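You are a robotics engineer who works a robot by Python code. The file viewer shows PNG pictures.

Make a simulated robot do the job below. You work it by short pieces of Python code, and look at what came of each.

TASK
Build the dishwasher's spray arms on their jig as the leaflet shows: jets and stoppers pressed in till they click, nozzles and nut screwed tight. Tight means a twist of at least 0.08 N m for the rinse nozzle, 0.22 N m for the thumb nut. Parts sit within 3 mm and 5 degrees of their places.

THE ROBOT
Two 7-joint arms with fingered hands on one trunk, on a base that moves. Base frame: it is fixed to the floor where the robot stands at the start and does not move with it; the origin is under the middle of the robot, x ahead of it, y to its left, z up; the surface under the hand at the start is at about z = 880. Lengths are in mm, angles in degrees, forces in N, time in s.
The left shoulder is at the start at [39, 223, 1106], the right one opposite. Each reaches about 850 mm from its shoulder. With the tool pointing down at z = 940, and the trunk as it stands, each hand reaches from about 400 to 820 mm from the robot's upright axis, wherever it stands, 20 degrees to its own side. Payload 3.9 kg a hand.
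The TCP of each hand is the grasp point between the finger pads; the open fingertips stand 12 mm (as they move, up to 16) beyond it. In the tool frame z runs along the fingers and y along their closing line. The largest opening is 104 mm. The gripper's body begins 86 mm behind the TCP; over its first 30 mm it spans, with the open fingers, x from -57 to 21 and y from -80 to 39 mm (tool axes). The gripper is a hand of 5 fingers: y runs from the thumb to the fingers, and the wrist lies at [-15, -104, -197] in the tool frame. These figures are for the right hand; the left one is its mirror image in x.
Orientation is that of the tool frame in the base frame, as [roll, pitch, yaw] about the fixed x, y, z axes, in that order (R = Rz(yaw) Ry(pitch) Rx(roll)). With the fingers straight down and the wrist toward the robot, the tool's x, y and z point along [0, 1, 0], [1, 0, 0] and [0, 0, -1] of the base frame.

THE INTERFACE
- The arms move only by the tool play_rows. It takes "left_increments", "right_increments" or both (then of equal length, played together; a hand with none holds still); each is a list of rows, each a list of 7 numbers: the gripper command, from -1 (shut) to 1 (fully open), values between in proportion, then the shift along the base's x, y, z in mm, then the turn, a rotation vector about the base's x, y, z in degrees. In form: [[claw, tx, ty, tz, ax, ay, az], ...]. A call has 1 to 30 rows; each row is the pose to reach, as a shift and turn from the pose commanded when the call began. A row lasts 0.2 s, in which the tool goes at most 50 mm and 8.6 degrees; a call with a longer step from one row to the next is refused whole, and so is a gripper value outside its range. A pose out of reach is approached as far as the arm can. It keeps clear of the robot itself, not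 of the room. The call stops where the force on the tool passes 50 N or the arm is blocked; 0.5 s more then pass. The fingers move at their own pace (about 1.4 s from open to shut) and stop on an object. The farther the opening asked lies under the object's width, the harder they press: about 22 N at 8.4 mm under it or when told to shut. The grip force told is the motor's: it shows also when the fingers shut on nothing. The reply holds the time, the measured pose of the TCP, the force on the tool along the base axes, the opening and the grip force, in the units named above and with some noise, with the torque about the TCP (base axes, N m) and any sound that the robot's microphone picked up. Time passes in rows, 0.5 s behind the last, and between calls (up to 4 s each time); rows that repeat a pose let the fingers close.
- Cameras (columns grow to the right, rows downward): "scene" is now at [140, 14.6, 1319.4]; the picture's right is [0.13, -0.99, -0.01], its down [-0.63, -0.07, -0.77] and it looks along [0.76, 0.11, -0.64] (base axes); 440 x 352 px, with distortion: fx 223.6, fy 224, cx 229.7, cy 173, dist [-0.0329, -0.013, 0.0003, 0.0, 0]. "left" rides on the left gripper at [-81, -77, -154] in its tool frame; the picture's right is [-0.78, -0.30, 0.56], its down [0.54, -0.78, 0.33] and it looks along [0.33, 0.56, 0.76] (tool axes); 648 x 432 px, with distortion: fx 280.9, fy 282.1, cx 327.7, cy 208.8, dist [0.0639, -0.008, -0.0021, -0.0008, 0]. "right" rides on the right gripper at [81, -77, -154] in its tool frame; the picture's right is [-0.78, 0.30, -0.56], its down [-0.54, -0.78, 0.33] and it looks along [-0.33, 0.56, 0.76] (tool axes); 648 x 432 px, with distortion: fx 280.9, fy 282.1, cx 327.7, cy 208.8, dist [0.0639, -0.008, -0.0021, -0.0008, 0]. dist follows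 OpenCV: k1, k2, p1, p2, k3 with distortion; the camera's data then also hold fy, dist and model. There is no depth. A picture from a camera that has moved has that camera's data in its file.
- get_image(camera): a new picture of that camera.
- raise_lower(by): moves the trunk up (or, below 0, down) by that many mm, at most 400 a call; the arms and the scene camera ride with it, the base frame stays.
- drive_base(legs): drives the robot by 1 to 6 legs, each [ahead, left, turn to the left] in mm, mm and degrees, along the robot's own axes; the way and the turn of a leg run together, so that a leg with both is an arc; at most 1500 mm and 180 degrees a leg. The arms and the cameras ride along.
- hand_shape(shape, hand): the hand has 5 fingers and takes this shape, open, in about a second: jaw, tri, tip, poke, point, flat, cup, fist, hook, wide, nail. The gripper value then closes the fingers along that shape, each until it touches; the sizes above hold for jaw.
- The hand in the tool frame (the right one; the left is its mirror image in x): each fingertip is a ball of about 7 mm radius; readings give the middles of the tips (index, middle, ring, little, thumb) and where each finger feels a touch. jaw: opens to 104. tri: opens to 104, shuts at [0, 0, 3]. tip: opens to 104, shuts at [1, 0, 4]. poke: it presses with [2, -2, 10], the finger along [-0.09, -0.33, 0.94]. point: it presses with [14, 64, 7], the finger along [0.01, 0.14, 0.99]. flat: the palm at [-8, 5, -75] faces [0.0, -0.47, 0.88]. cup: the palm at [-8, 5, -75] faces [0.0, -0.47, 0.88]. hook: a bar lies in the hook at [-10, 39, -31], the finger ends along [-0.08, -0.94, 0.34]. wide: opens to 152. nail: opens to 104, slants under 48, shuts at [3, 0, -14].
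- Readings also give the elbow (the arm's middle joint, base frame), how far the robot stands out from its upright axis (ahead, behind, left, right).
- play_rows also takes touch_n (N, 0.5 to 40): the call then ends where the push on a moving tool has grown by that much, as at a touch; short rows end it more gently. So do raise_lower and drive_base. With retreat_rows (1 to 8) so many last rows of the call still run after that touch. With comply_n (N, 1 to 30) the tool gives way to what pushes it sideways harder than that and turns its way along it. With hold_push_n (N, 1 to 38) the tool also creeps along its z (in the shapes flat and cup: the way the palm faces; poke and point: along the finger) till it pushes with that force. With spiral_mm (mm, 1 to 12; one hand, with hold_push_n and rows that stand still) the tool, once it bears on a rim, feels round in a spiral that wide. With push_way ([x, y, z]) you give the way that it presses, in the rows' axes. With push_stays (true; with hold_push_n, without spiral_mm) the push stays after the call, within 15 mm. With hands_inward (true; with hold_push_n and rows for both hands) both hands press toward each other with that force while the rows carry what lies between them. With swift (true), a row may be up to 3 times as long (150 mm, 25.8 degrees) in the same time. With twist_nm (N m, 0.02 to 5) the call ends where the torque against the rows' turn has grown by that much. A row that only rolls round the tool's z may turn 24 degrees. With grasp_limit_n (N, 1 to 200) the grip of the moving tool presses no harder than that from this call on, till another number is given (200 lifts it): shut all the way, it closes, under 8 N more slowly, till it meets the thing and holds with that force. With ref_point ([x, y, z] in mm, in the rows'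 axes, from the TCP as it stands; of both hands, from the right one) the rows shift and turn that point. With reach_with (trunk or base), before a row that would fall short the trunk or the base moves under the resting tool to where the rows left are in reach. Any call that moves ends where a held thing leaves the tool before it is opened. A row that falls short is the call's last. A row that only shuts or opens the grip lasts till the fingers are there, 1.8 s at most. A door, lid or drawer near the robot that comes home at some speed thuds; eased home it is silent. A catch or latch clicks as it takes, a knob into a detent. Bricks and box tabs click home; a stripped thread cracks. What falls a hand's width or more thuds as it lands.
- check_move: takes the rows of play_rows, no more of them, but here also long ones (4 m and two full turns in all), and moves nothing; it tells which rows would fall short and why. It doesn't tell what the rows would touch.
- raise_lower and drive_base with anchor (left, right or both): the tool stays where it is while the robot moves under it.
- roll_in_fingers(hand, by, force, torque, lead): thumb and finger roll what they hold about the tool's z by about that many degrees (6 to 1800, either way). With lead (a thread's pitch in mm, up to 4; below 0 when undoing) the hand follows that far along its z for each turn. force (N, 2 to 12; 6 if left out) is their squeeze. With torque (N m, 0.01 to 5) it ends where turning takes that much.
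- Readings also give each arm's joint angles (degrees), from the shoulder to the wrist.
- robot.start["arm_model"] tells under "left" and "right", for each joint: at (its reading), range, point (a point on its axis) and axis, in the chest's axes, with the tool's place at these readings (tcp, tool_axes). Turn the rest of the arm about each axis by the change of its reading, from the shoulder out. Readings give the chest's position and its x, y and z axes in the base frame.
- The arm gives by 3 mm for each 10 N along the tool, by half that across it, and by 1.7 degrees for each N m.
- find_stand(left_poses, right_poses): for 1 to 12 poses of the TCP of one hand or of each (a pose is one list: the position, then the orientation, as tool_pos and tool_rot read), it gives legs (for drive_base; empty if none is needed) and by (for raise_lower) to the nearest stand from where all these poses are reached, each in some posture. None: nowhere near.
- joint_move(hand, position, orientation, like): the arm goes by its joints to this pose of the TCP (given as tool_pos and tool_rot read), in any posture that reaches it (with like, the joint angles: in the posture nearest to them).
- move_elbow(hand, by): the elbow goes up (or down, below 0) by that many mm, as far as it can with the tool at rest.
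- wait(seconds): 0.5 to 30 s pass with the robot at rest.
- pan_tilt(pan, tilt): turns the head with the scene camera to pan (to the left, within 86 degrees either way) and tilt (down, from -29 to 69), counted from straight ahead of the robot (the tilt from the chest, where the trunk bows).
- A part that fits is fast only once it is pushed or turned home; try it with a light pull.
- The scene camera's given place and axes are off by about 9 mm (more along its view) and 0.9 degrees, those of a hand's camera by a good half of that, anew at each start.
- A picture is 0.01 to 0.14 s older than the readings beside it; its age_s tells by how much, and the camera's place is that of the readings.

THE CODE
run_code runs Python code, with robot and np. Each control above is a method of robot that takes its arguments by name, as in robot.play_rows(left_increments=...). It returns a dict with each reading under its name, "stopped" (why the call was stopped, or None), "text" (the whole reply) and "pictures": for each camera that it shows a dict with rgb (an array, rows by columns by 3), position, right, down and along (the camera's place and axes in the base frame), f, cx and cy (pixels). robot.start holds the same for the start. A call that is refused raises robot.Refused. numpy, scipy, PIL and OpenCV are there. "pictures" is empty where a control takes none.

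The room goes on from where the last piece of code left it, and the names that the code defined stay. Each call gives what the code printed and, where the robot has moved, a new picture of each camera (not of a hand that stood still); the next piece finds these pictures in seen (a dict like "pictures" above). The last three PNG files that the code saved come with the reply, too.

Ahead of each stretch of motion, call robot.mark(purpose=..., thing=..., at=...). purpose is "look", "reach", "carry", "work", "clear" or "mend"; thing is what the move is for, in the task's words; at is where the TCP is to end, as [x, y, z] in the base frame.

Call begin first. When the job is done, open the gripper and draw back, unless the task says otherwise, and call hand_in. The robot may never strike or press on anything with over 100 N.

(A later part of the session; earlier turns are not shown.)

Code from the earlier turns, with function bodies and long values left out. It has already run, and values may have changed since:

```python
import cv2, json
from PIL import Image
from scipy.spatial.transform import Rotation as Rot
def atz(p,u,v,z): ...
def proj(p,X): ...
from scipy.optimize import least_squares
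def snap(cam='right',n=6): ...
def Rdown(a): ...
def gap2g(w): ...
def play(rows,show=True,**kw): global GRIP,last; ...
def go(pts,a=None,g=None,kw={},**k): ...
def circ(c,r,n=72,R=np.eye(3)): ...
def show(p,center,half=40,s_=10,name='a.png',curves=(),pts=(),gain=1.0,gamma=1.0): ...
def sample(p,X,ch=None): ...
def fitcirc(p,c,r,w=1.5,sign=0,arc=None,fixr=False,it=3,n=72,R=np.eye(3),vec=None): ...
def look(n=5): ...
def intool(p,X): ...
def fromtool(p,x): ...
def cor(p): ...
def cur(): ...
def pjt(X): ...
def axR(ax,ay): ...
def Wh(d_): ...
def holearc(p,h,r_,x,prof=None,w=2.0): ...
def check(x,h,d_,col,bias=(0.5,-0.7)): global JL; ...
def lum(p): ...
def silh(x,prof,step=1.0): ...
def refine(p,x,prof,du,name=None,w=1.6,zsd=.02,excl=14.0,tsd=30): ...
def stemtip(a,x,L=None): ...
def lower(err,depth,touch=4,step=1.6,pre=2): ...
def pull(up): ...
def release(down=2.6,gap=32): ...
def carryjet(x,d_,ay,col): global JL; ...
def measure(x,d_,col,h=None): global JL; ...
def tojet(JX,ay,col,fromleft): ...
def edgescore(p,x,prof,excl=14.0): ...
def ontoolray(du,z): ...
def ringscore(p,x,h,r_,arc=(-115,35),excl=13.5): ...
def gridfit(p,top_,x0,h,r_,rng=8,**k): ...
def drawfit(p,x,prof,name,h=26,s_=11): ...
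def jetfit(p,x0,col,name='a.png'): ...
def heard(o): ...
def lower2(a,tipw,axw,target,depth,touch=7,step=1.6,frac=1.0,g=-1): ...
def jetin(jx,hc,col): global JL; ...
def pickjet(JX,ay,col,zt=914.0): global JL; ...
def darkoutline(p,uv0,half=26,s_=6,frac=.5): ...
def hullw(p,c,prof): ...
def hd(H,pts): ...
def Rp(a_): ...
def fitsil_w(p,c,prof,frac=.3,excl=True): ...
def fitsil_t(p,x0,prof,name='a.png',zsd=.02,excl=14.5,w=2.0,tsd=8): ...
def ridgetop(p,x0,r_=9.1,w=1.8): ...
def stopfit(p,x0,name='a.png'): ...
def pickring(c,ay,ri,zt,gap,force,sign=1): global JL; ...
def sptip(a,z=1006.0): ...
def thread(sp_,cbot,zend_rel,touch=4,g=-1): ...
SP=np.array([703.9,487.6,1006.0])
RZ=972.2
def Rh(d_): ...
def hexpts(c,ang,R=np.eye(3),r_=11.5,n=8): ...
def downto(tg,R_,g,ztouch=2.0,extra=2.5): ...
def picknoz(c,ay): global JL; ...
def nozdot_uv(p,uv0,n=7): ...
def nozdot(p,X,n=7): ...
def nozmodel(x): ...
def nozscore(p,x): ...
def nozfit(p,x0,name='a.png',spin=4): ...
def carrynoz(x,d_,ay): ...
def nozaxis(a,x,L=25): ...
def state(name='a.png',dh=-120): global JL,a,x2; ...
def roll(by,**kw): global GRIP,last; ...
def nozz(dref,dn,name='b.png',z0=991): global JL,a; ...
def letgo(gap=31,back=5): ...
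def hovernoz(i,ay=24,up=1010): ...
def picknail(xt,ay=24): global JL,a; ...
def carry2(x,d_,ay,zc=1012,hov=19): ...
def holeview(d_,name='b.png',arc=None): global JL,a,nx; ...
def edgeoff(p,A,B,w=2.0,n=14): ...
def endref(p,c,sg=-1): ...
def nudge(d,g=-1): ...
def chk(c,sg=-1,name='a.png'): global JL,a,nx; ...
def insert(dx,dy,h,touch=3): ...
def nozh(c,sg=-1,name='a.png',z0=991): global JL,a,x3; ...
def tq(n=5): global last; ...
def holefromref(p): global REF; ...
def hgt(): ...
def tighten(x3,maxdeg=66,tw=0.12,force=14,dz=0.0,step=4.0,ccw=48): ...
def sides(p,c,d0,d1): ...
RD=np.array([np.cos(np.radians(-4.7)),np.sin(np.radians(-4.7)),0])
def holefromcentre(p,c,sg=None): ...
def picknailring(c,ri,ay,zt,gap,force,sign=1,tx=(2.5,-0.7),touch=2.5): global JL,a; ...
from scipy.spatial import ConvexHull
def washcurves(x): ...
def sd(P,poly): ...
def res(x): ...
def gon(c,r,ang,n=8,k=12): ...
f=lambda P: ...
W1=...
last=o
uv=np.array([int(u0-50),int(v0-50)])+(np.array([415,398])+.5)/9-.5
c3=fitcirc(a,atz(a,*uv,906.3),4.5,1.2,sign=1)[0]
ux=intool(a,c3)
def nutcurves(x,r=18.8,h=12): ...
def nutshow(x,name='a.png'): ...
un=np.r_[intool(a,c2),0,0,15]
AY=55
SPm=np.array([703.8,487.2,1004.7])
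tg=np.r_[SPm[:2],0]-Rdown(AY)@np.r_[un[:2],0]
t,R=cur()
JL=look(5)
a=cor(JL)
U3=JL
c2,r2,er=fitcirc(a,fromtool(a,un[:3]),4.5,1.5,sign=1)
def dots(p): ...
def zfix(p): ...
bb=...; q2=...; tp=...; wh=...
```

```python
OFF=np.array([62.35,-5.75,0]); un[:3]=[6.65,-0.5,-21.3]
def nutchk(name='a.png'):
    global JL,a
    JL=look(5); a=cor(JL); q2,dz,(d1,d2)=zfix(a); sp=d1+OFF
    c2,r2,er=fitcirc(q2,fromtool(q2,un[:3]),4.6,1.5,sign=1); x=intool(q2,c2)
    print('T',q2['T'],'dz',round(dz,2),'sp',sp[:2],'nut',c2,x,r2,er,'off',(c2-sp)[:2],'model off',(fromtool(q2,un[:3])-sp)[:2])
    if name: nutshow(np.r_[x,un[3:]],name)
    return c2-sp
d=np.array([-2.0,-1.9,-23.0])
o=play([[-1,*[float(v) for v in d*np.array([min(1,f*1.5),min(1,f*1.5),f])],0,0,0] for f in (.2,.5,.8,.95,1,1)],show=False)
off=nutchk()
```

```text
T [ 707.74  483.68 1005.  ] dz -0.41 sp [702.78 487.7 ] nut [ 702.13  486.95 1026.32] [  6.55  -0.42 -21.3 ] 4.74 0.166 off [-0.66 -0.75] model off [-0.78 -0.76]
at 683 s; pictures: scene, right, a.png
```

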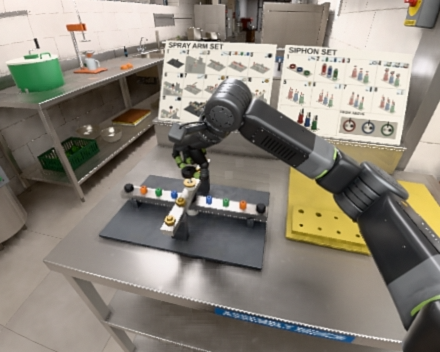

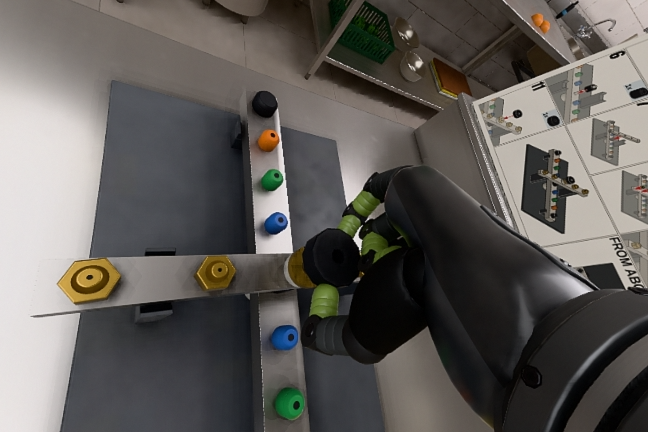

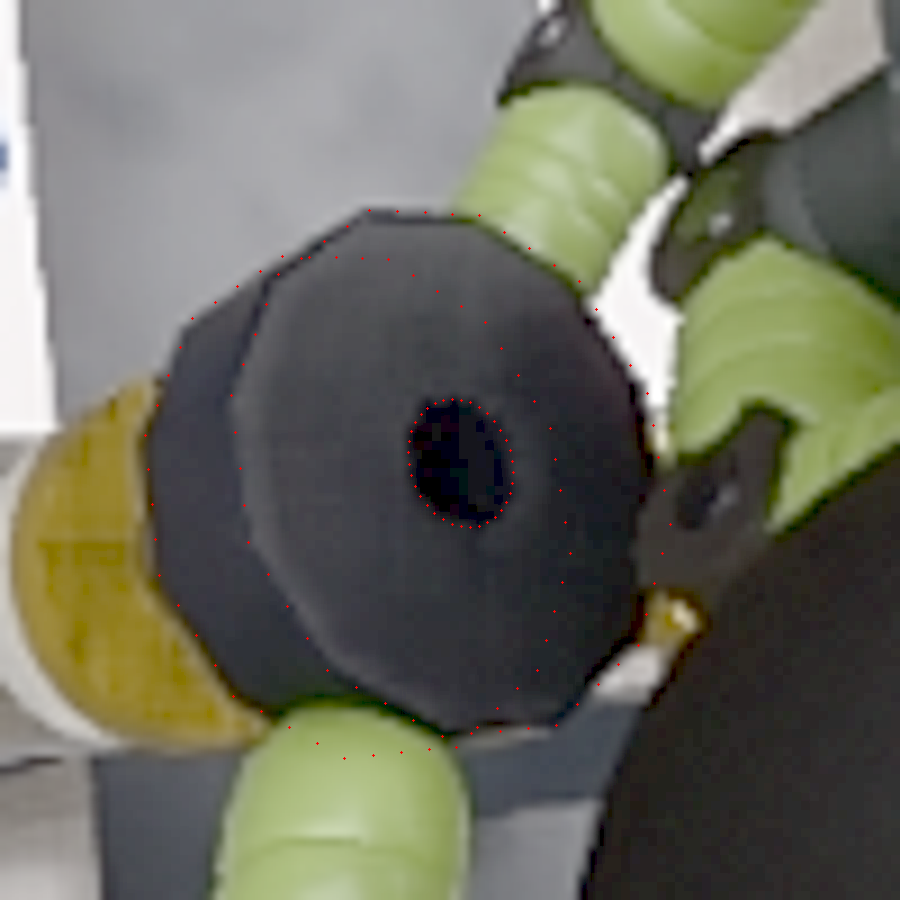

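```python
o=insert(0.7,0.6,19,touch=2.5); off=nutchk()
```

```text
time: 686.1 | tool_pos: [708.5, 483.6, 993.1] | tool_rot: [179.8, -0.3, 145.2] | wrist_force: [0.2, 1.2, -1.7] | ft_torque: [-0.01, 0.06, -0.01] | finger_gap: 31.8 | gripper_force: 10.4 | shape: nail | fingertips: [[1.9, 22.2, -14.5], [-8.2, -1.8, -59.1], [-25.0, -3.4, -65.8], [-37.0, -6.0, -70.9], [1.9, -22.8, -15.5]] | touch: [[2.5, 18.3, -14.2], -, -, -, [2.3, -17.8, -15.5]] | joint angles: [84.0, 34.5, -57.7, 95.2, 64.1, -83.0, 27.3] | elbow: [619.3, 115.6, 1062.4] | right joints allow a turn about the tool's z of: [150.0, -100.0] | stopped in row 11 (right hand): the force on the tool changed by as much as was asked; the commanded pose now lies on the row's line, as far along as the tool got
T [708.45 483.74 992.13] dz 0.08 sp [703.36 487.18] nut [ 703.05  487.01 1013.46] [  6.41  -0.32 -21.3 ] 4.81 0.139 off [-0.31 -0.16] model off [-0.61 -0.18]
at 686 s; pictures: scene, right, a.png
```

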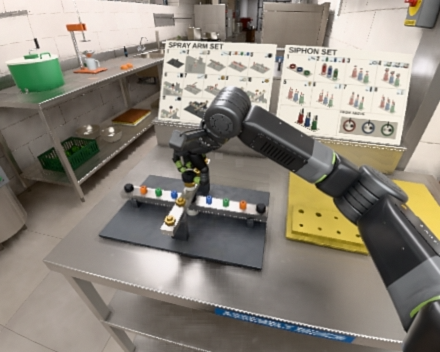

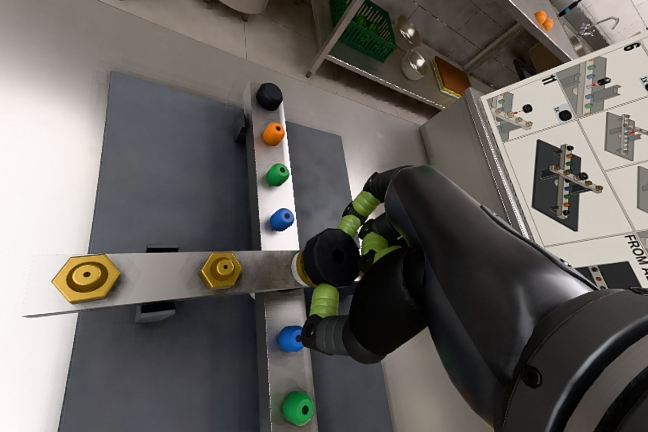

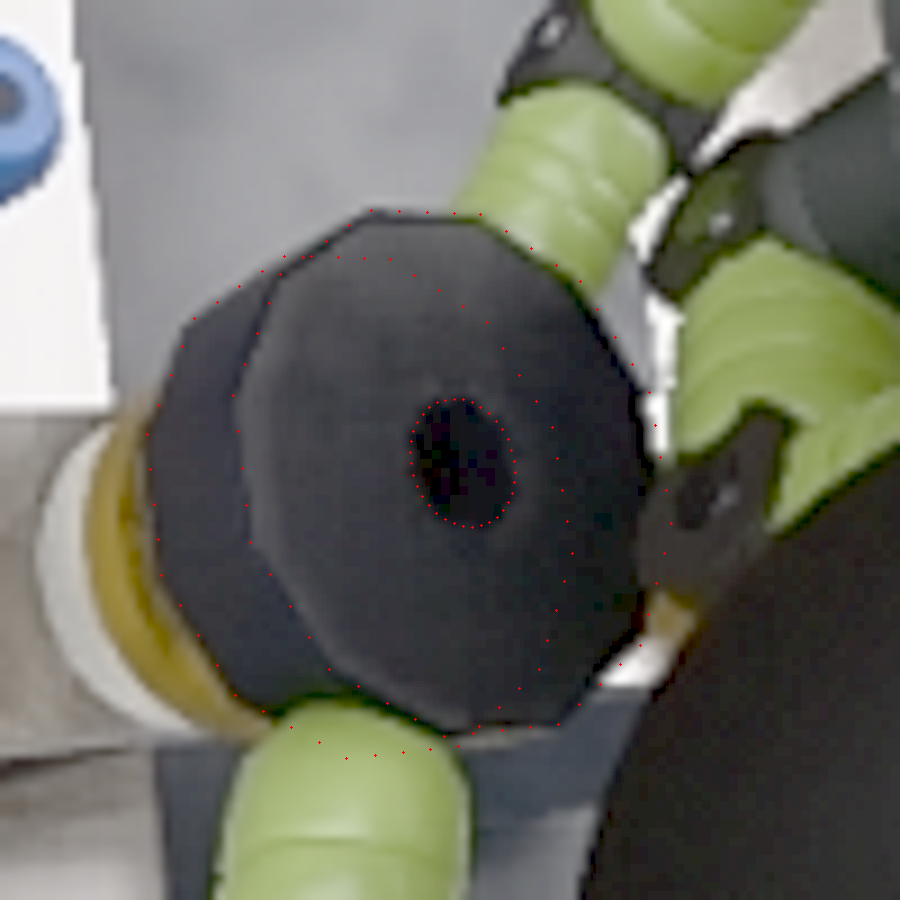

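```python
def nuth(z0,name='a.png'):
    global JL,a,xn
    JL=look(5); a=cor(JL); q2,dz,(d1,d2)=zfix(a)
    bb=fitcirc(q2,np.r_[(d1+OFF)[:2],RZ],13,2.0,sign=0,arc=(140,230),fixr=True); sp=bb[0]+[-0.3,-0.2,0]
    c2,r2,er=fitcirc(q2,np.r_[(d1+OFF)[:2],z0],4.6,2.5,sign=1); c2,r2,er=fitcirc(q2,c2,4.6,1.2,sign=1)
    o_=q2['position']; d_=c2-o_; sp2=d1+OFF; s=(sp2[:2]-o_[:2])@d_[:2]/(d_[:2]@d_[:2]); X=o_+s*d_
    xn=intool(q2,X); print('T',q2['T'],'dz',round(dz,2),'sp',sp2[:2],sp[:2],'top',X,r2,er,'in tool',xn)
    a=q2
    # spin from the top's outline
    best=[]
    for s_ in np.arange(0,30,1.5):
        t=np.radians(s_+30*np.arange(12)); P1=np.array([fromtool(a,xn+np.array([np.cos(k),np.sin(k),0])*18.3) for k in t]); P2=np.array([fromtool(a,xn+np.array([np.cos(k),np.sin(k),0])*18.3+[0,0,12]) for k in t])
        w=np.cos(t-np.radians(-43))
        best.append((-(sample(a,P1[w<-0.1]).mean()*(w<-0.1).sum()+sample(a,P2[w>0.1]).mean()*(w>0.1).sum())/(np.abs(w)>0.1).sum(),s_))
    spn=max(best)[1]
    if name: nutshow(np.r_[xn,0,0,spn],name)
    print('spin',spn); return X,spn
print(nuth(1013.4,None))
robot.mark(purpose='work',thing='thumb nut',at=[705,486,987])
d=a['TR']@np.array([4.2,0.1,0]); d=[float(d[0]),float(d[1]),0.]
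o=play([[gap2g(37),0,0,0,0,0,0],[gap2g(40),d[0]*.4,d[1]*.4,0.3,0,0,0],[gap2g(40),d[0],d[1],0.5,0,0,0],[gap2g(40),d[0],d[1],0.5,0,0,0]])
X,spn=nuth(1013.4)
```

```text
T [708.45 483.74 992.11] dz 0.07 sp [703.36 487.19] [703.34 487.08] top [ 703.37  487.11 1013.01] 4.82 0.11 in tool [  6.2   -0.06 -20.86]
spin 13.5
(array([ 703.37,  487.11, 1013.01]), np.float64(13.5))
time: 687.9 | tool_pos: [705.5, 486.2, 993.6] | tool_rot: [179.8, -0.2, 145.2] | wrist_force: [0.8, 0.4, 0.3] | ft_torque: [-0.03, 0.01, -0.02] | finger_gap: 38.6 | gripper_force: 0.0 | shape: nail | fingertips: [[2.1, 26.9, -14.0], [-8.4, -3.8, -47.7], [-24.6, -6.3, -57.6], [-37.1, -8.1, -63.7], [1.6, -28.5, -15.3]] | joint angles: [84.1, 34.2, -57.8, 95.4, 63.9, -83.2, 27.8] | elbow: [620.3, 121.0, 1063.1] | right joints allow a turn about the tool's z of: [150.0, -110.0]
T [705.35 486.55 992.61] dz -0.72 sp [703.05 487.77] [702.97 487.65] top [ 703.08  487.62 1013.01] 4.77 0.15 in tool [  2.57  -0.34 -20.39]
spin 10.5
at 688 s; pictures: scene, right, a.png
```

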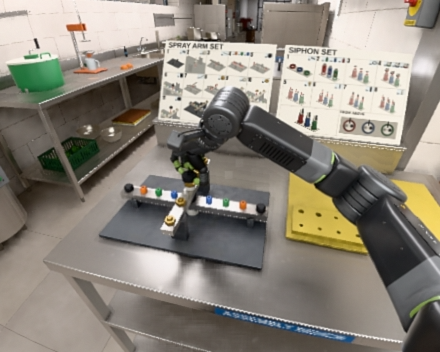

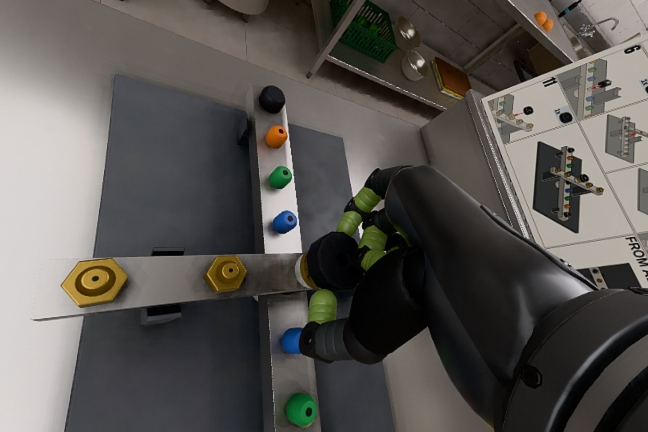

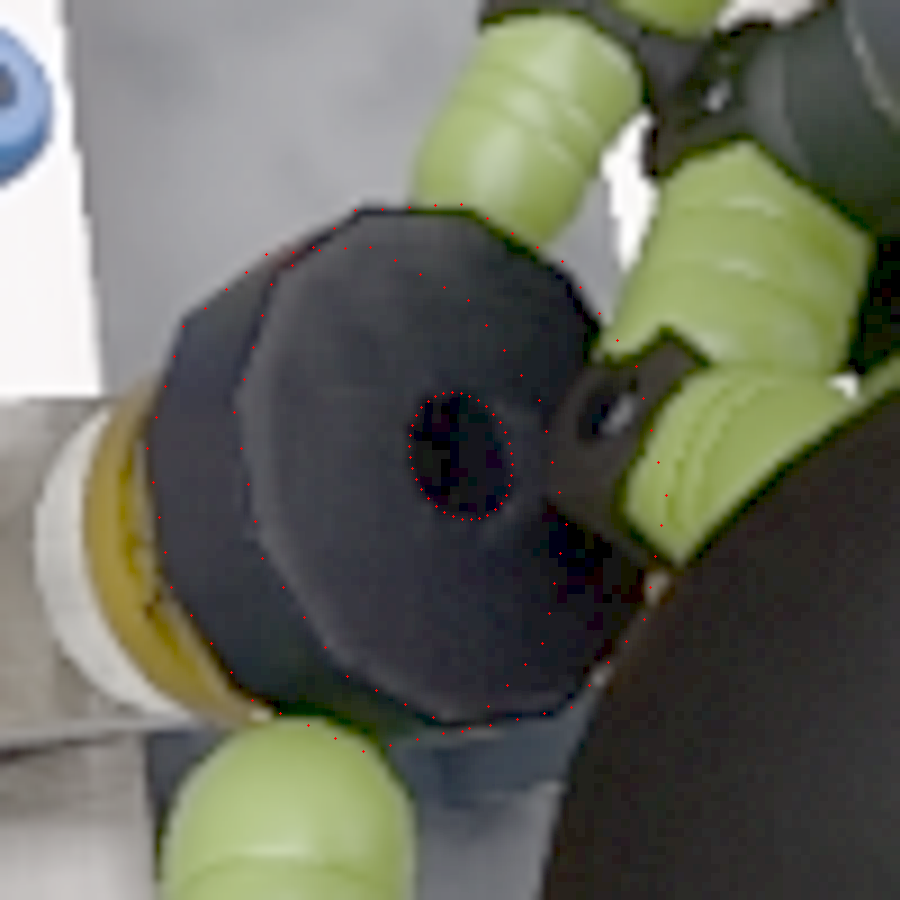

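```python
o=roll(360,force=6,torque=0.2,lead=1.6)
X,spn=nuth(1011.3)
```

```text
time: 718.3 | tool_pos: [706.0, 485.4, 992.9] | tool_rot: [179.8, -0.3, 145.2] | wrist_force: [0.0, 0.1, -0.4] | mean force: [-0.04, -0.02, 0.1] | ft_torque: [0.01, 0.0, -0.01] | finger_gap: 38.6 | gripper_force: 0.0 | shape: nail | fingertips: [[8.6, 27.0, -13.1], [-7.3, -3.4, -51.4], [-25.7, -6.8, -59.1], [-37.0, -6.7, -66.1], [-4.7, -27.0, -15.1]] | joint angles: [83.9, 34.2, -57.8, 95.5, 63.8, -83.1, 27.8] | elbow: [619.7, 120.3, 1058.4] | fingers rolled: 359.0 | strokes: 14
T [705.36 485.24 991.29] dz -0.87 sp [703.21 486.48] [703.09 486.34] top [ 703.17  486.75 1010.53] 4.6 0.111 in tool [  2.75   0.04 -19.22]
spin 1.5
at 718 s; pictures: scene, a.png
```

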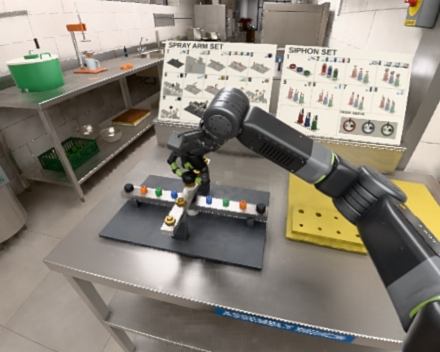

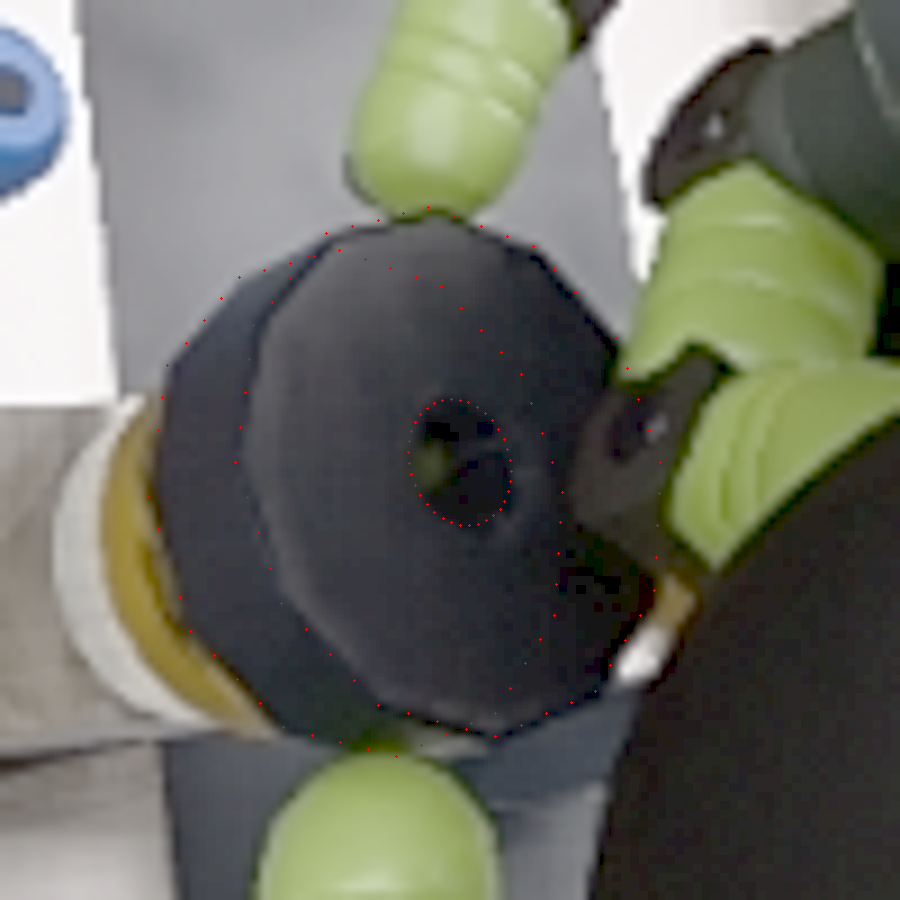

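```python
o=roll(380,force=7,torque=0.2,lead=2.4)
X,spn=nuth(1008.2)
```

```text
time: 748.6 | tool_pos: [705.1, 486.1, 990.2] | tool_rot: [179.9, -0.2, 145.2] | wrist_force: [0.8, 0.1, -0.9] | mean force: [0.38, 0.02, 0.05] | ft_torque: [-0.03, -0.02, -0.01] | finger_gap: 40.3 | gripper_force: 0.2 | shape: nail | fingertips: [[7.6, 27.5, -14.0], [-8.3, -4.4, -50.2], [-25.7, -6.3, -58.6], [-35.7, -7.9, -64.4], [-5.4, -27.9, -14.7]] | joint angles: [83.7, 34.2, -57.9, 95.4, 63.7, -83.0, 27.8] | elbow: [618.1, 119.2, 1056.5] | fingers rolled: 378.0 | strokes: 14
T [705.03 486.9  989.13] dz -0.55 sp [703.02 487.82] [702.98 487.9 ] top [ 703.01  487.91 1009.6 ] 4.77 0.183 in tool [  2.34  -0.31 -20.46]
spin 16.5
at 749 s; pictures: scene, a.png
```

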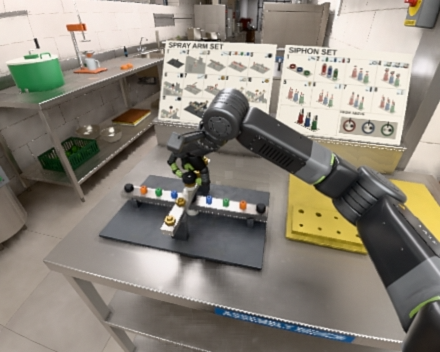

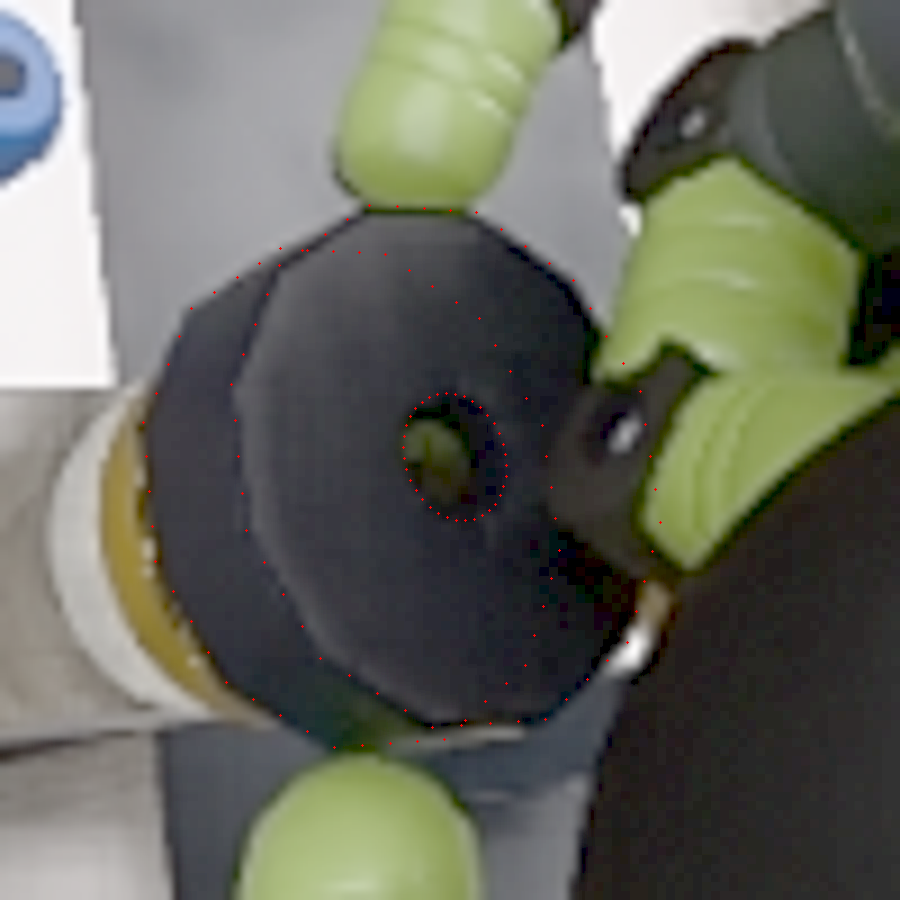

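```python
def nutfit(p,sp,z0,s0,name='a.png',r=None):
    L=lum(p); g=lambda S:cv2.remap(L,S[None,:,0].astype('f4'),S[None,:,1].astype('f4'),cv2.INTER_CUBIC)[0]
    def pts(x):
        c=np.r_[sp[:2]+x[3:5],x[0]]; t=np.radians(x[1]+30*np.arange(12)); V_=np.stack([np.cos(t),np.sin(t),0*t],1)*x[2]
        uv=proj(p,np.vstack([c+V_,c+V_-[0,0,12]])); H=uv[ConvexHull(uv).vertices]; Q=[];N=[]
        for i in range(len(H)):
            A_,B_=H[i],H[(i+1)%len(H)]; l_=np.linalg.norm(B_-A_); n_=np.array([B_[1]-A_[1],A_[0]-B_[0]])/l_
            for s_ in np.linspace(.12,.88,6): Q.append(A_+(B_-A_)*s_); N.append(n_)
        return np.array(Q),np.array(N),H
    best=None
    for s_ in (s0,s0+10,s0+20):
        x=np.array([z0,s_,18.5,0,0.])
        for it in range(4):
            Q,N,H=pts(x); ds=np.arange(-2,2.01,.2); G=np.stack([g(Q+(d+.5)*N)-g(Q+(d-.5)*N) for d in ds]); j=G.argmax(0); ok=(G.max(0)>14)&(j>0)&(j<len(ds)-1)&(g(Q-2.5*N)<60)
            E=(Q+ds[j][:,None]*N)[ok]
            o=least_squares(lambda x:np.r_[sd(E,pts(x)[2]),x[3]*30,x[4]*0.7],x,diff_step=None,x_scale=[1,5,1,1,1],jac=lambda x:(lambda f0:np.stack([( np.r_[sd(E,pts(x+e)[2]),(x+e)[3]*30,(x+e)[4]*0.7]-f0)/e.sum() for e in np.diag([.1,.5,.1,.1,.1])],1))(np.r_[sd(E,pts(x)[2]),x[3]*30,x[4]*0.7]),loss='cauchy',f_scale=.25); x=o.x
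        sc=np.mean(np.minimum(np.abs(o.fun),.6))
        if best is None or sc<best[0]: best=(sc,x,len(E))
    x=best[1]; c=np.r_[sp[:2]+x[3:5],x[0]]
    if name: show(p,c,(45,45),10,name,curves=[gon(c,x[2],x[1],4),gon(c-[0,0,12],x[2],x[1],4)],gamma=.5)
    print('nut top',round(x[0],2),'corner angle',round(x[1]%30,1),'r',round(x[2],2),'dxy',x[3:],'err',round(best[0],3),best[2]); return x
def nutstate(z0,name='a.png',new=True):
    global JL,a
    if new: JL=look(5)
    q2,dz,(d1,d2)=zfix(cor(JL)); a=q2
    bb=fitcirc(q2,np.r_[(d1+OFF)[:2],RZ],13,2.0,sign=0,arc=(140,230),fixr=True); sp=0.5*(bb[0]+[-0.3,-0.2,0]+d1+OFF)
    x=nutfit(q2,sp,z0,0,name); return x,np.r_[sp[:2]+x[3:5],x[0]]
xa,ca=nutstate(1009.5,'b.png',new=False)
o=roll(330,force=7,torque=0.2,lead=1.5)
xb,cb_=nutstate(1008.3)
```

```text
nut top 1009.24 corner angle 9.6 r 19.14 dxy [-0.   -0.09] err 0.291 74
time: 775.1 | tool_pos: [706.1, 485.4, 987.8] | tool_rot: [179.9, -0.2, 145.2] | wrist_force: [0.3, 0.3, 0.0] | mean force: [0.73, 0.25, -0.08] | ft_torque: [0.0, -0.02, -0.01] | finger_gap: 38.6 | gripper_force: 0.1 | shape: nail | fingertips: [[6.6, 26.8, -14.4], [-7.9, -3.2, -50.8], [-23.8, -7.3, -59.1], [-35.7, -7.9, -64.4], [-3.3, -27.0, -14.4]] | joint angles: [83.5, 34.3, -58.0, 95.6, 63.6, -82.9, 27.8] | elbow: [619.9, 119.2, 1055.9] | fingers rolled: 328.0 | strokes: 12
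nut top 1007.76 corner angle 3.4 r 19.14 dxy [-0.   -0.02] err 0.193 71
at 775 s; pictures: scene, b.png, a.png
```

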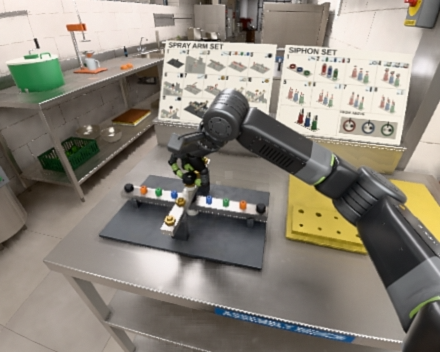

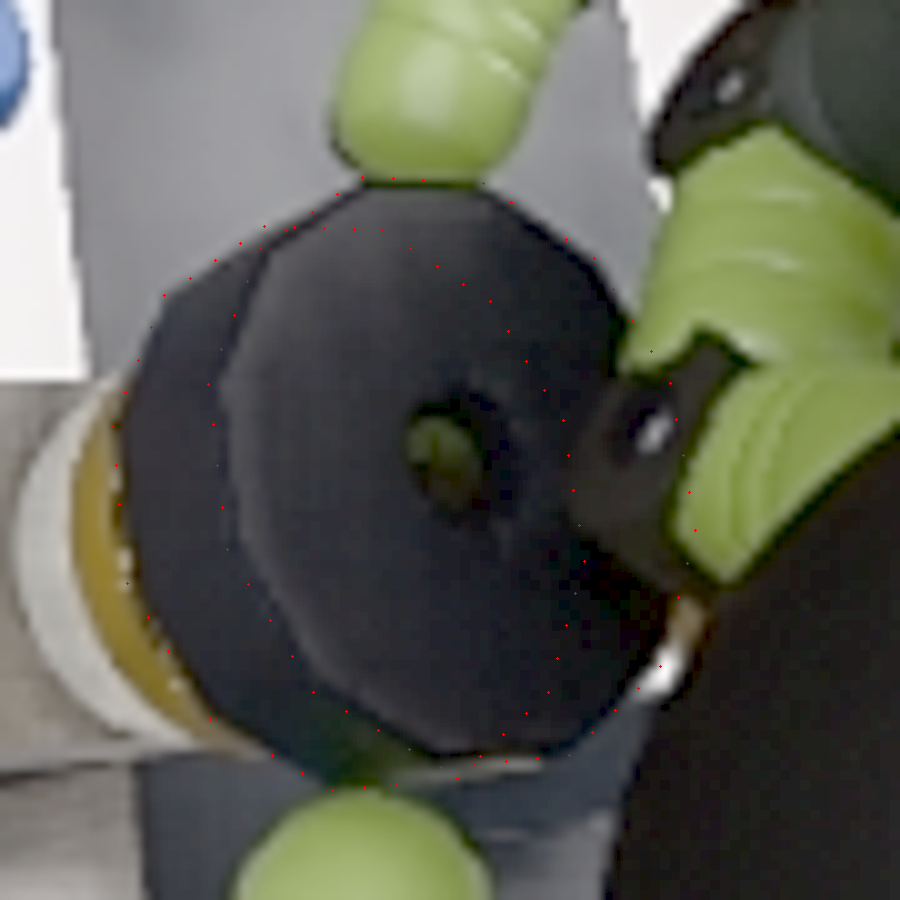

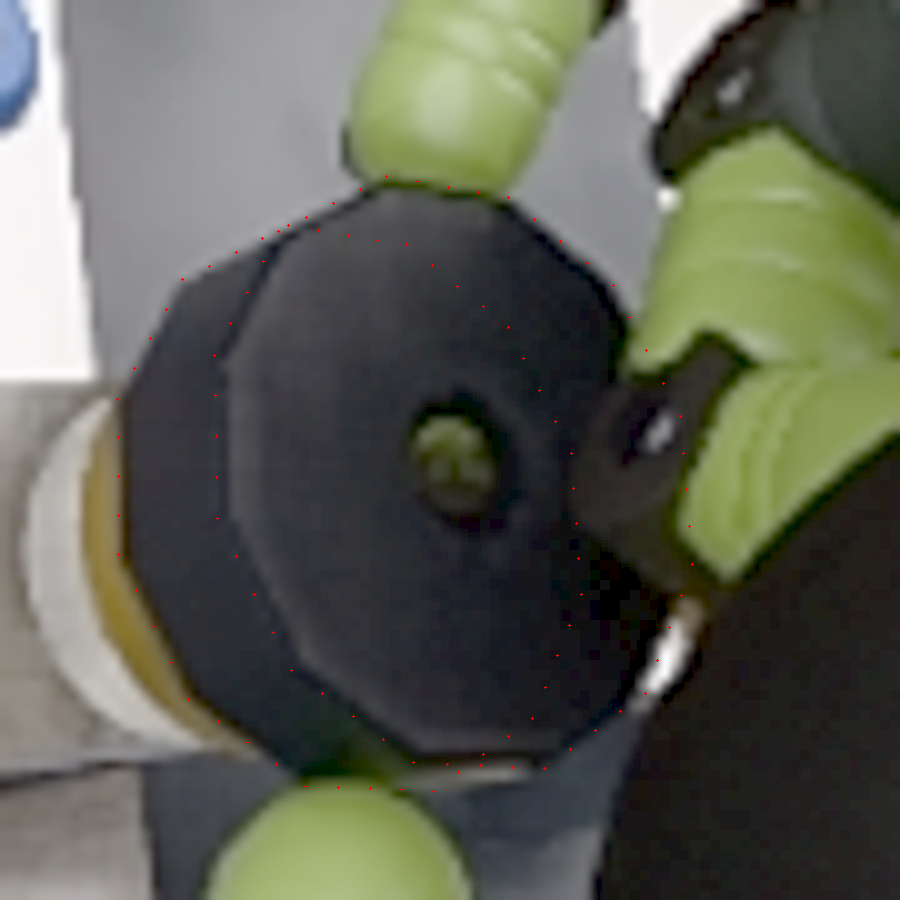

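```python
def nutgrip(c,ay,force=15,dz=0.5):
    t,R=cur(); a0=np.degrees(np.arctan2(a['TR'][1,1],a['TR'][0,1])); turn=ay-a0
    R2=Rot.from_euler('z',turn,degrees=True).as_matrix()@a['TR']; d=c-a['T']-R2@np.array([2.2,-0.4,0]); d[2]=dz
    n=max(2,int(np.ceil(abs(turn)/8))); rows=[[gap2g(40 if i<n else 37),*(d*i/n),0,0,turn*i/n] for i in range(1,n+1)]
    rows+=[[gap2g(33),*d,0,0,turn]]+[[-1,*d,0,0,turn]]*3
    return play([[float(v) for v in r] for r in rows],grasp_limit_n=force)
def nutturn(deg,tw,step=4.0,pitch=1.5):
    t,R=cur(); rp=R@np.array([2.2,-0.4,-15])
    return play([[-1,0,0,-pitch*step*i/360,0,0,-step*i] for i in range(1,int(deg/step)+1)],twist_nm=tw,ref_point=[float(v) for v in rp])
print(intool(a,cb_))
o=nutgrip(cb_,78.4)
o=nutturn(120,0.28)
tq(2); JL=look(4); a=cor(JL)
show(a,cb_,(50,50),9,'a.png',gamma=.5);
```

```text
[  2.47  -0.11 -20.22]
time: 777.2 | tool_pos: [706.3, 486.6, 988.5] | tool_rot: [179.7, -0.2, 168.4] | wrist_force: [1.6, -1.2, 0.1] | mean force: [0.44, -1.05, 0.16] | ft_torque: [0.11, 0.0, 0.03] | finger_gap: 31.4 | gripper_force: 14.7 | shape: nail | fingertips: [[2.2, 21.5, -13.6], [-8.2, -3.3, -57.3], [-25.4, -5.7, -63.9], [-35.8, -5.9, -70.2], [2.0, -23.7, -14.6]] | touch: [[-0.4, 17.7, -10.6], -, -, -, [2.0, -19.4, -14.2]] | joint angles: [82.6, 33.8, -54.6, 87.7, 77.8, -79.6, -1.4] | elbow: [617.2, 120.9, 1052.0] | right joints allow a turn about the tool's z of: [170.0, -80.0]
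time: 785.2 | tool_pos: [702.8, 485.2, 989.5] | tool_rot: [179.6, -0.4, 49.1] | wrist_force: [1.9, -1.6, 0.5] | ft_torque: [-0.06, -0.07, 0.27] | finger_gap: 31.2 | gripper_force: 15.1 | shape: nail | fingertips: [[3.8, 23.0, -14.2], [-8.6, -2.1, -58.9], [-25.3, -4.1, -66.0], [-36.0, -6.4, -69.5], [0.8, -23.8, -15.0]] | touch: [[0.0, 18.1, -10.3], -, -, -, [3.5, -18.8, -11.8]] | joint angles: [108.1, 13.2, -94.0, 75.1, 71.6, -115.4, 124.8] | elbow: [600.1, 239.3, 1171.3] | right joints allow a turn about the tool's z of: [50.0, -210.0]
torque z [0.28 0.3 ] mean [-0.06 -0.08  0.29] force [2.55, -1.51, 0.04] [3.8, 23.0, -14.2] [0.8, -23.8, -15.0]
at 786 s; pictures: scene, right, a.png
```

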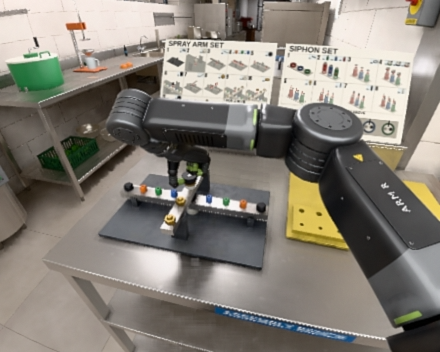

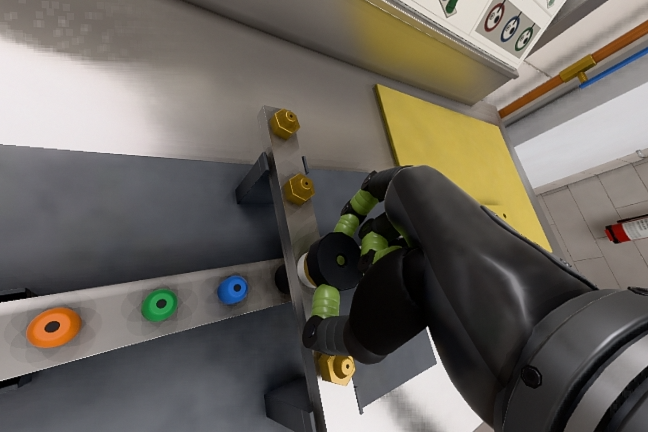

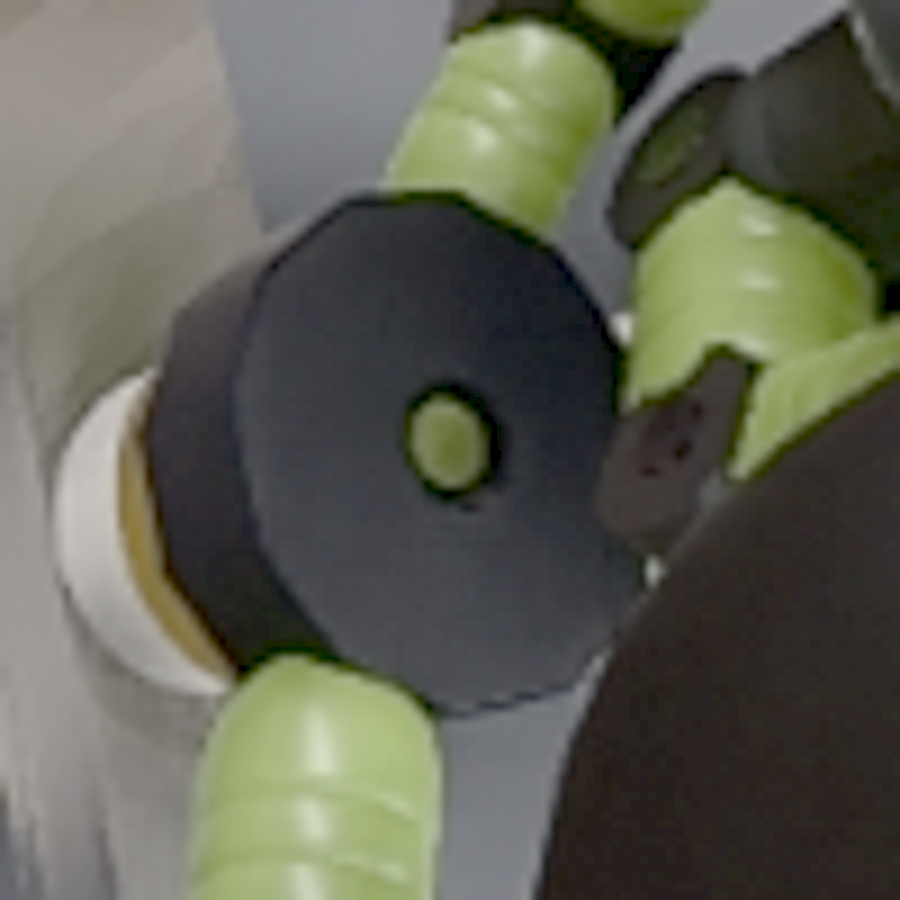

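```python
o=nutturn(12,0.04,step=1.5,pitch=0)
tq(3); JL=look(5); a=cor(JL); F1=JL
show(a,cb_,(50,50),9,'a.png',gamma=.5);
```

```text
time: 787.8 | tool_pos: [702.5, 484.8, 989.2] | tool_rot: [179.3, -0.1, 43.9] | wrist_force: [1.7, -1.2, 1.3] | ft_torque: [-0.03, -0.1, 0.26] | finger_gap: 31.2 | gripper_force: 14.7 | shape: nail | fingertips: [[3.8, 23.0, -14.2], [-8.6, -2.1, -58.9], [-25.3, -4.1, -66.0], [-36.0, -6.4, -69.5], [2.2, -23.9, -15.3]] | touch: [[-0.1, 18.0, -10.2], -, -, -, [2.9, -19.0, -13.4]] | joint angles: [109.1, 11.1, -97.4, 71.5, 75.4, -115.3, 128.5] | elbow: [593.7, 248.2, 1181.3] | right joints allow a turn about the tool's z of: [50.0, -210.0] | stopped in row 5 (right hand): the torque grew by the amount asked; the commanded pose is now the measured one
torque z [0.27 0.29 0.29] mean [-0.05 -0.06  0.28] force [1.43, -2.29, 0.48] [3.8, 23.0, -14.2] [2.2, -23.9, -15.3]
at 789 s; pictures: scene, right, a.png
```

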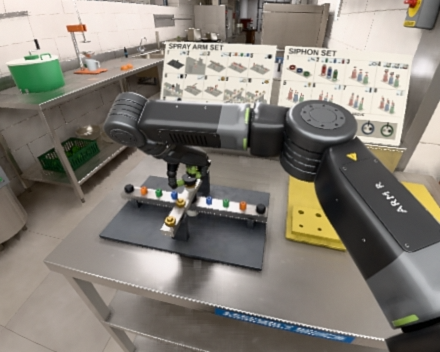

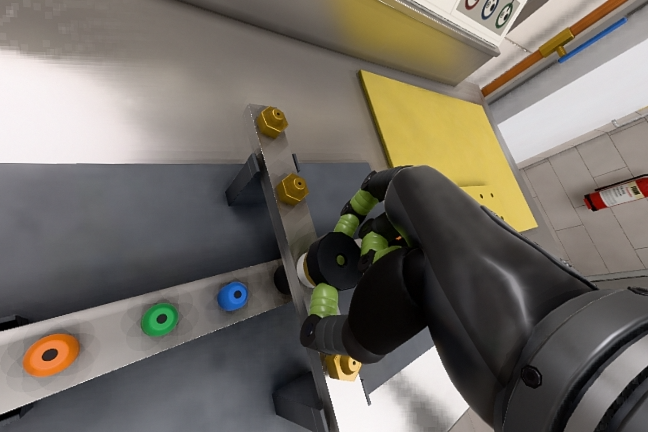

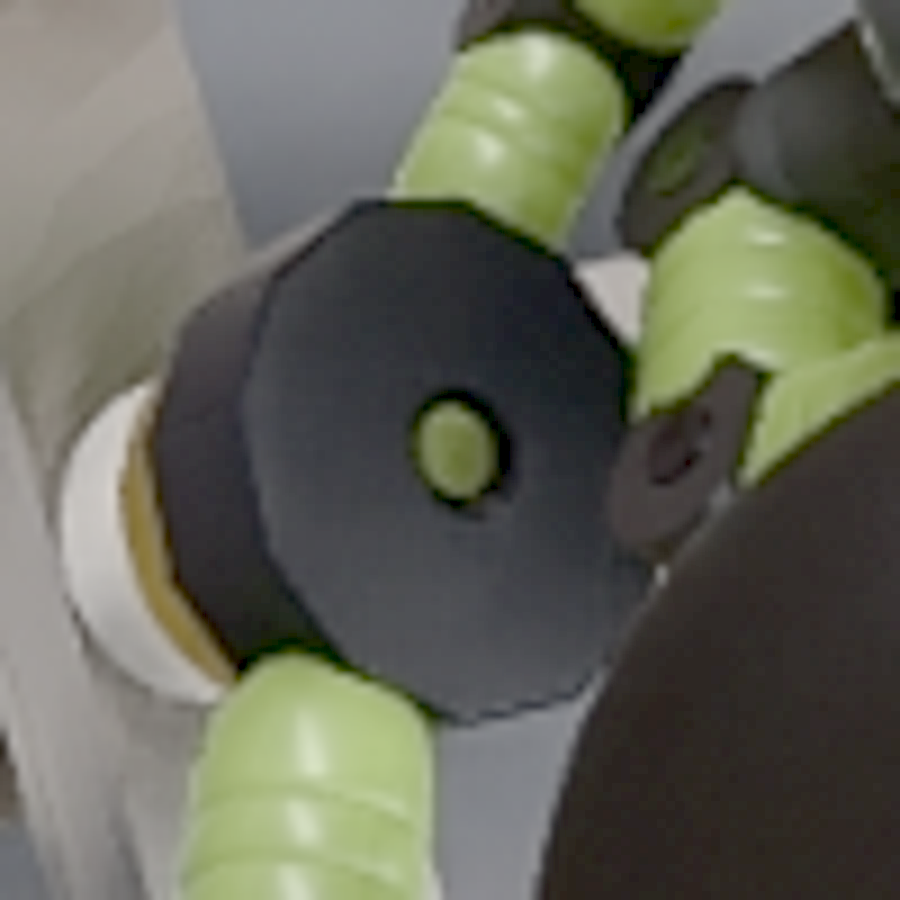

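```python
P_=np.array([Wh(-190),Wh(190),Rh(-135),Rh(135),[703,487,1008]])
for T_ in ([640,330,1120],[620,300,1130],[660,300,1130],[600,280,1150],[680,330,1150]):
    for ay in (0,20,35,50):
        R_=Rdown(ay); uv=pjt((P_-T_)@R_); print(T_,ay,np.round(uv).astype(int).tolist())
```

```text
[640, 330, 1120] 0 [[280, 271], [-72, 43], [2, 285], [223, 99], [148, 149]]
[640, 330, 1120] 20 [[285, 285], [90, 32], [55, 208], [284, 120], [209, 136]]
[640, 330, 1120] 35 [[286, 297], [177, 44], [104, 171], [320, 142], [249, 138]]
[640, 330, 1120] 50 [[284, 309], [244, 66], [153, 150], [349, 169], [284, 148]]
[620, 300, 1130] 0 [[264, 249], [-87, 16], [-17, 244], [207, 79], [128, 120]]
[620, 300, 1130] 20 [[277, 260], [89, 14], [57, 173], [276, 103], [202, 112]]
[620, 300, 1130] 35 [[284, 270], [181, 32], [116, 144], [317, 127], [249, 118]]
[620, 300, 1130] 50 [[288, 283], [249, 57], [169, 131], [349, 155], [288, 133]]
[660, 300, 1130] 0 [[251, 275], [-142, 35], [-80, 296], [190, 96], [95, 148]]
[660, 300, 1130] 20 [[256, 280], [50, 18], [-4, 196], [258, 111], [170, 124]]
[660, 300, 1130] 35 [[259, 285], [150, 29], [62, 151], [298, 131], [218, 123]]
[660, 300, 1130] 50 [[261, 291], [225, 51], [125, 128], [331, 155], [260, 130]]
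[600, 280, 1150] 0 [[253, 233], [-81, 9], [-14, 217], [198, 71], [120, 106]]
[600, 280, 1150] 20 [[271, 243], [95, 12], [69, 156], [271, 96], [201, 102]]
[600, 280, 1150] 35 [[283, 254], [186, 32], [129, 134], [314, 122], [250, 112]]
[600, 280, 1150] 50 [[291, 268], [254, 59], [183, 127], [348, 151], [291, 129]]
[680, 330, 1150] 0 [[258, 302], [-105, 90], [-42, 344], [201, 131], [116, 193]]
[680, 330, 1150] 20 [[255, 311], [55, 58], [1, 247], [257, 141], [171, 165]]
[680, 330, 1150] 35 [[251, 316], [144, 59], [50, 195], [292, 157], [210, 158]]
[680, 330, 1150] 50 [[245, 321], [213, 73], [104, 162], [320, 177], [245, 159]]
at 789 s; pictures: none, as the robot has not moved
```

```python
robot.mark(purpose='clear',thing='thumb nut',at=[640,320,1125])
play([[gap2g(38),0,0,0,0,0,1.5],[gap2g(45),0,0,1.5,0,0,2.5]],show=False); print(last['right_finger_gap'],last['right_ft_torque'],last.get('right_touch'))
t,R=cur()
o=go([[t[0],t[1],1055],[640,320,1125]],22,g=gap2g(75),blend=[28],rspan=(.2,1),gspan=(.15,.9))
JL=look(6); a=cor(JL); F2=JL; print(a['T'])
Image.fromarray(a['rgb'][0:330,20:350]).resize((1320,1320),Image.BICUBIC).save('a.png')
p=snap('scene',6); show(p,np.array([703,487,950.]),(95,65),7,'b.png');
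```

```text
43.2 [0.01, -0.01, 0.01] None
time: 794.5 | tool_pos: [641.8, 320.9, 1125.0] | tool_rot: [-179.7, 0.1, 112.2] | wrist_force: [0.0, -0.5, -0.2] | ft_torque: [0.02, 0.02, 0.02] | finger_gap: 74.5 | gripper_force: 0.0 | shape: nail | fingertips: [[-0.1, 44.5, 4.2], [-7.8, -3.2, -47.9], [-25.1, -7.3, -55.6], [-36.3, -7.3, -62.5], [-0.3, -44.7, 3.0]] | joint angles: [143.5, 55.7, -103.9, 117.6, 91.5, -86.9, 66.9] | elbow: [543.7, -27.4, 1255.3] | right joints allow a turn about the tool's z of: [130.0, -170.0]
[ 640.82  320.5  1124.85]
at 795 s; pictures: scene, right, a.png, b.png
```

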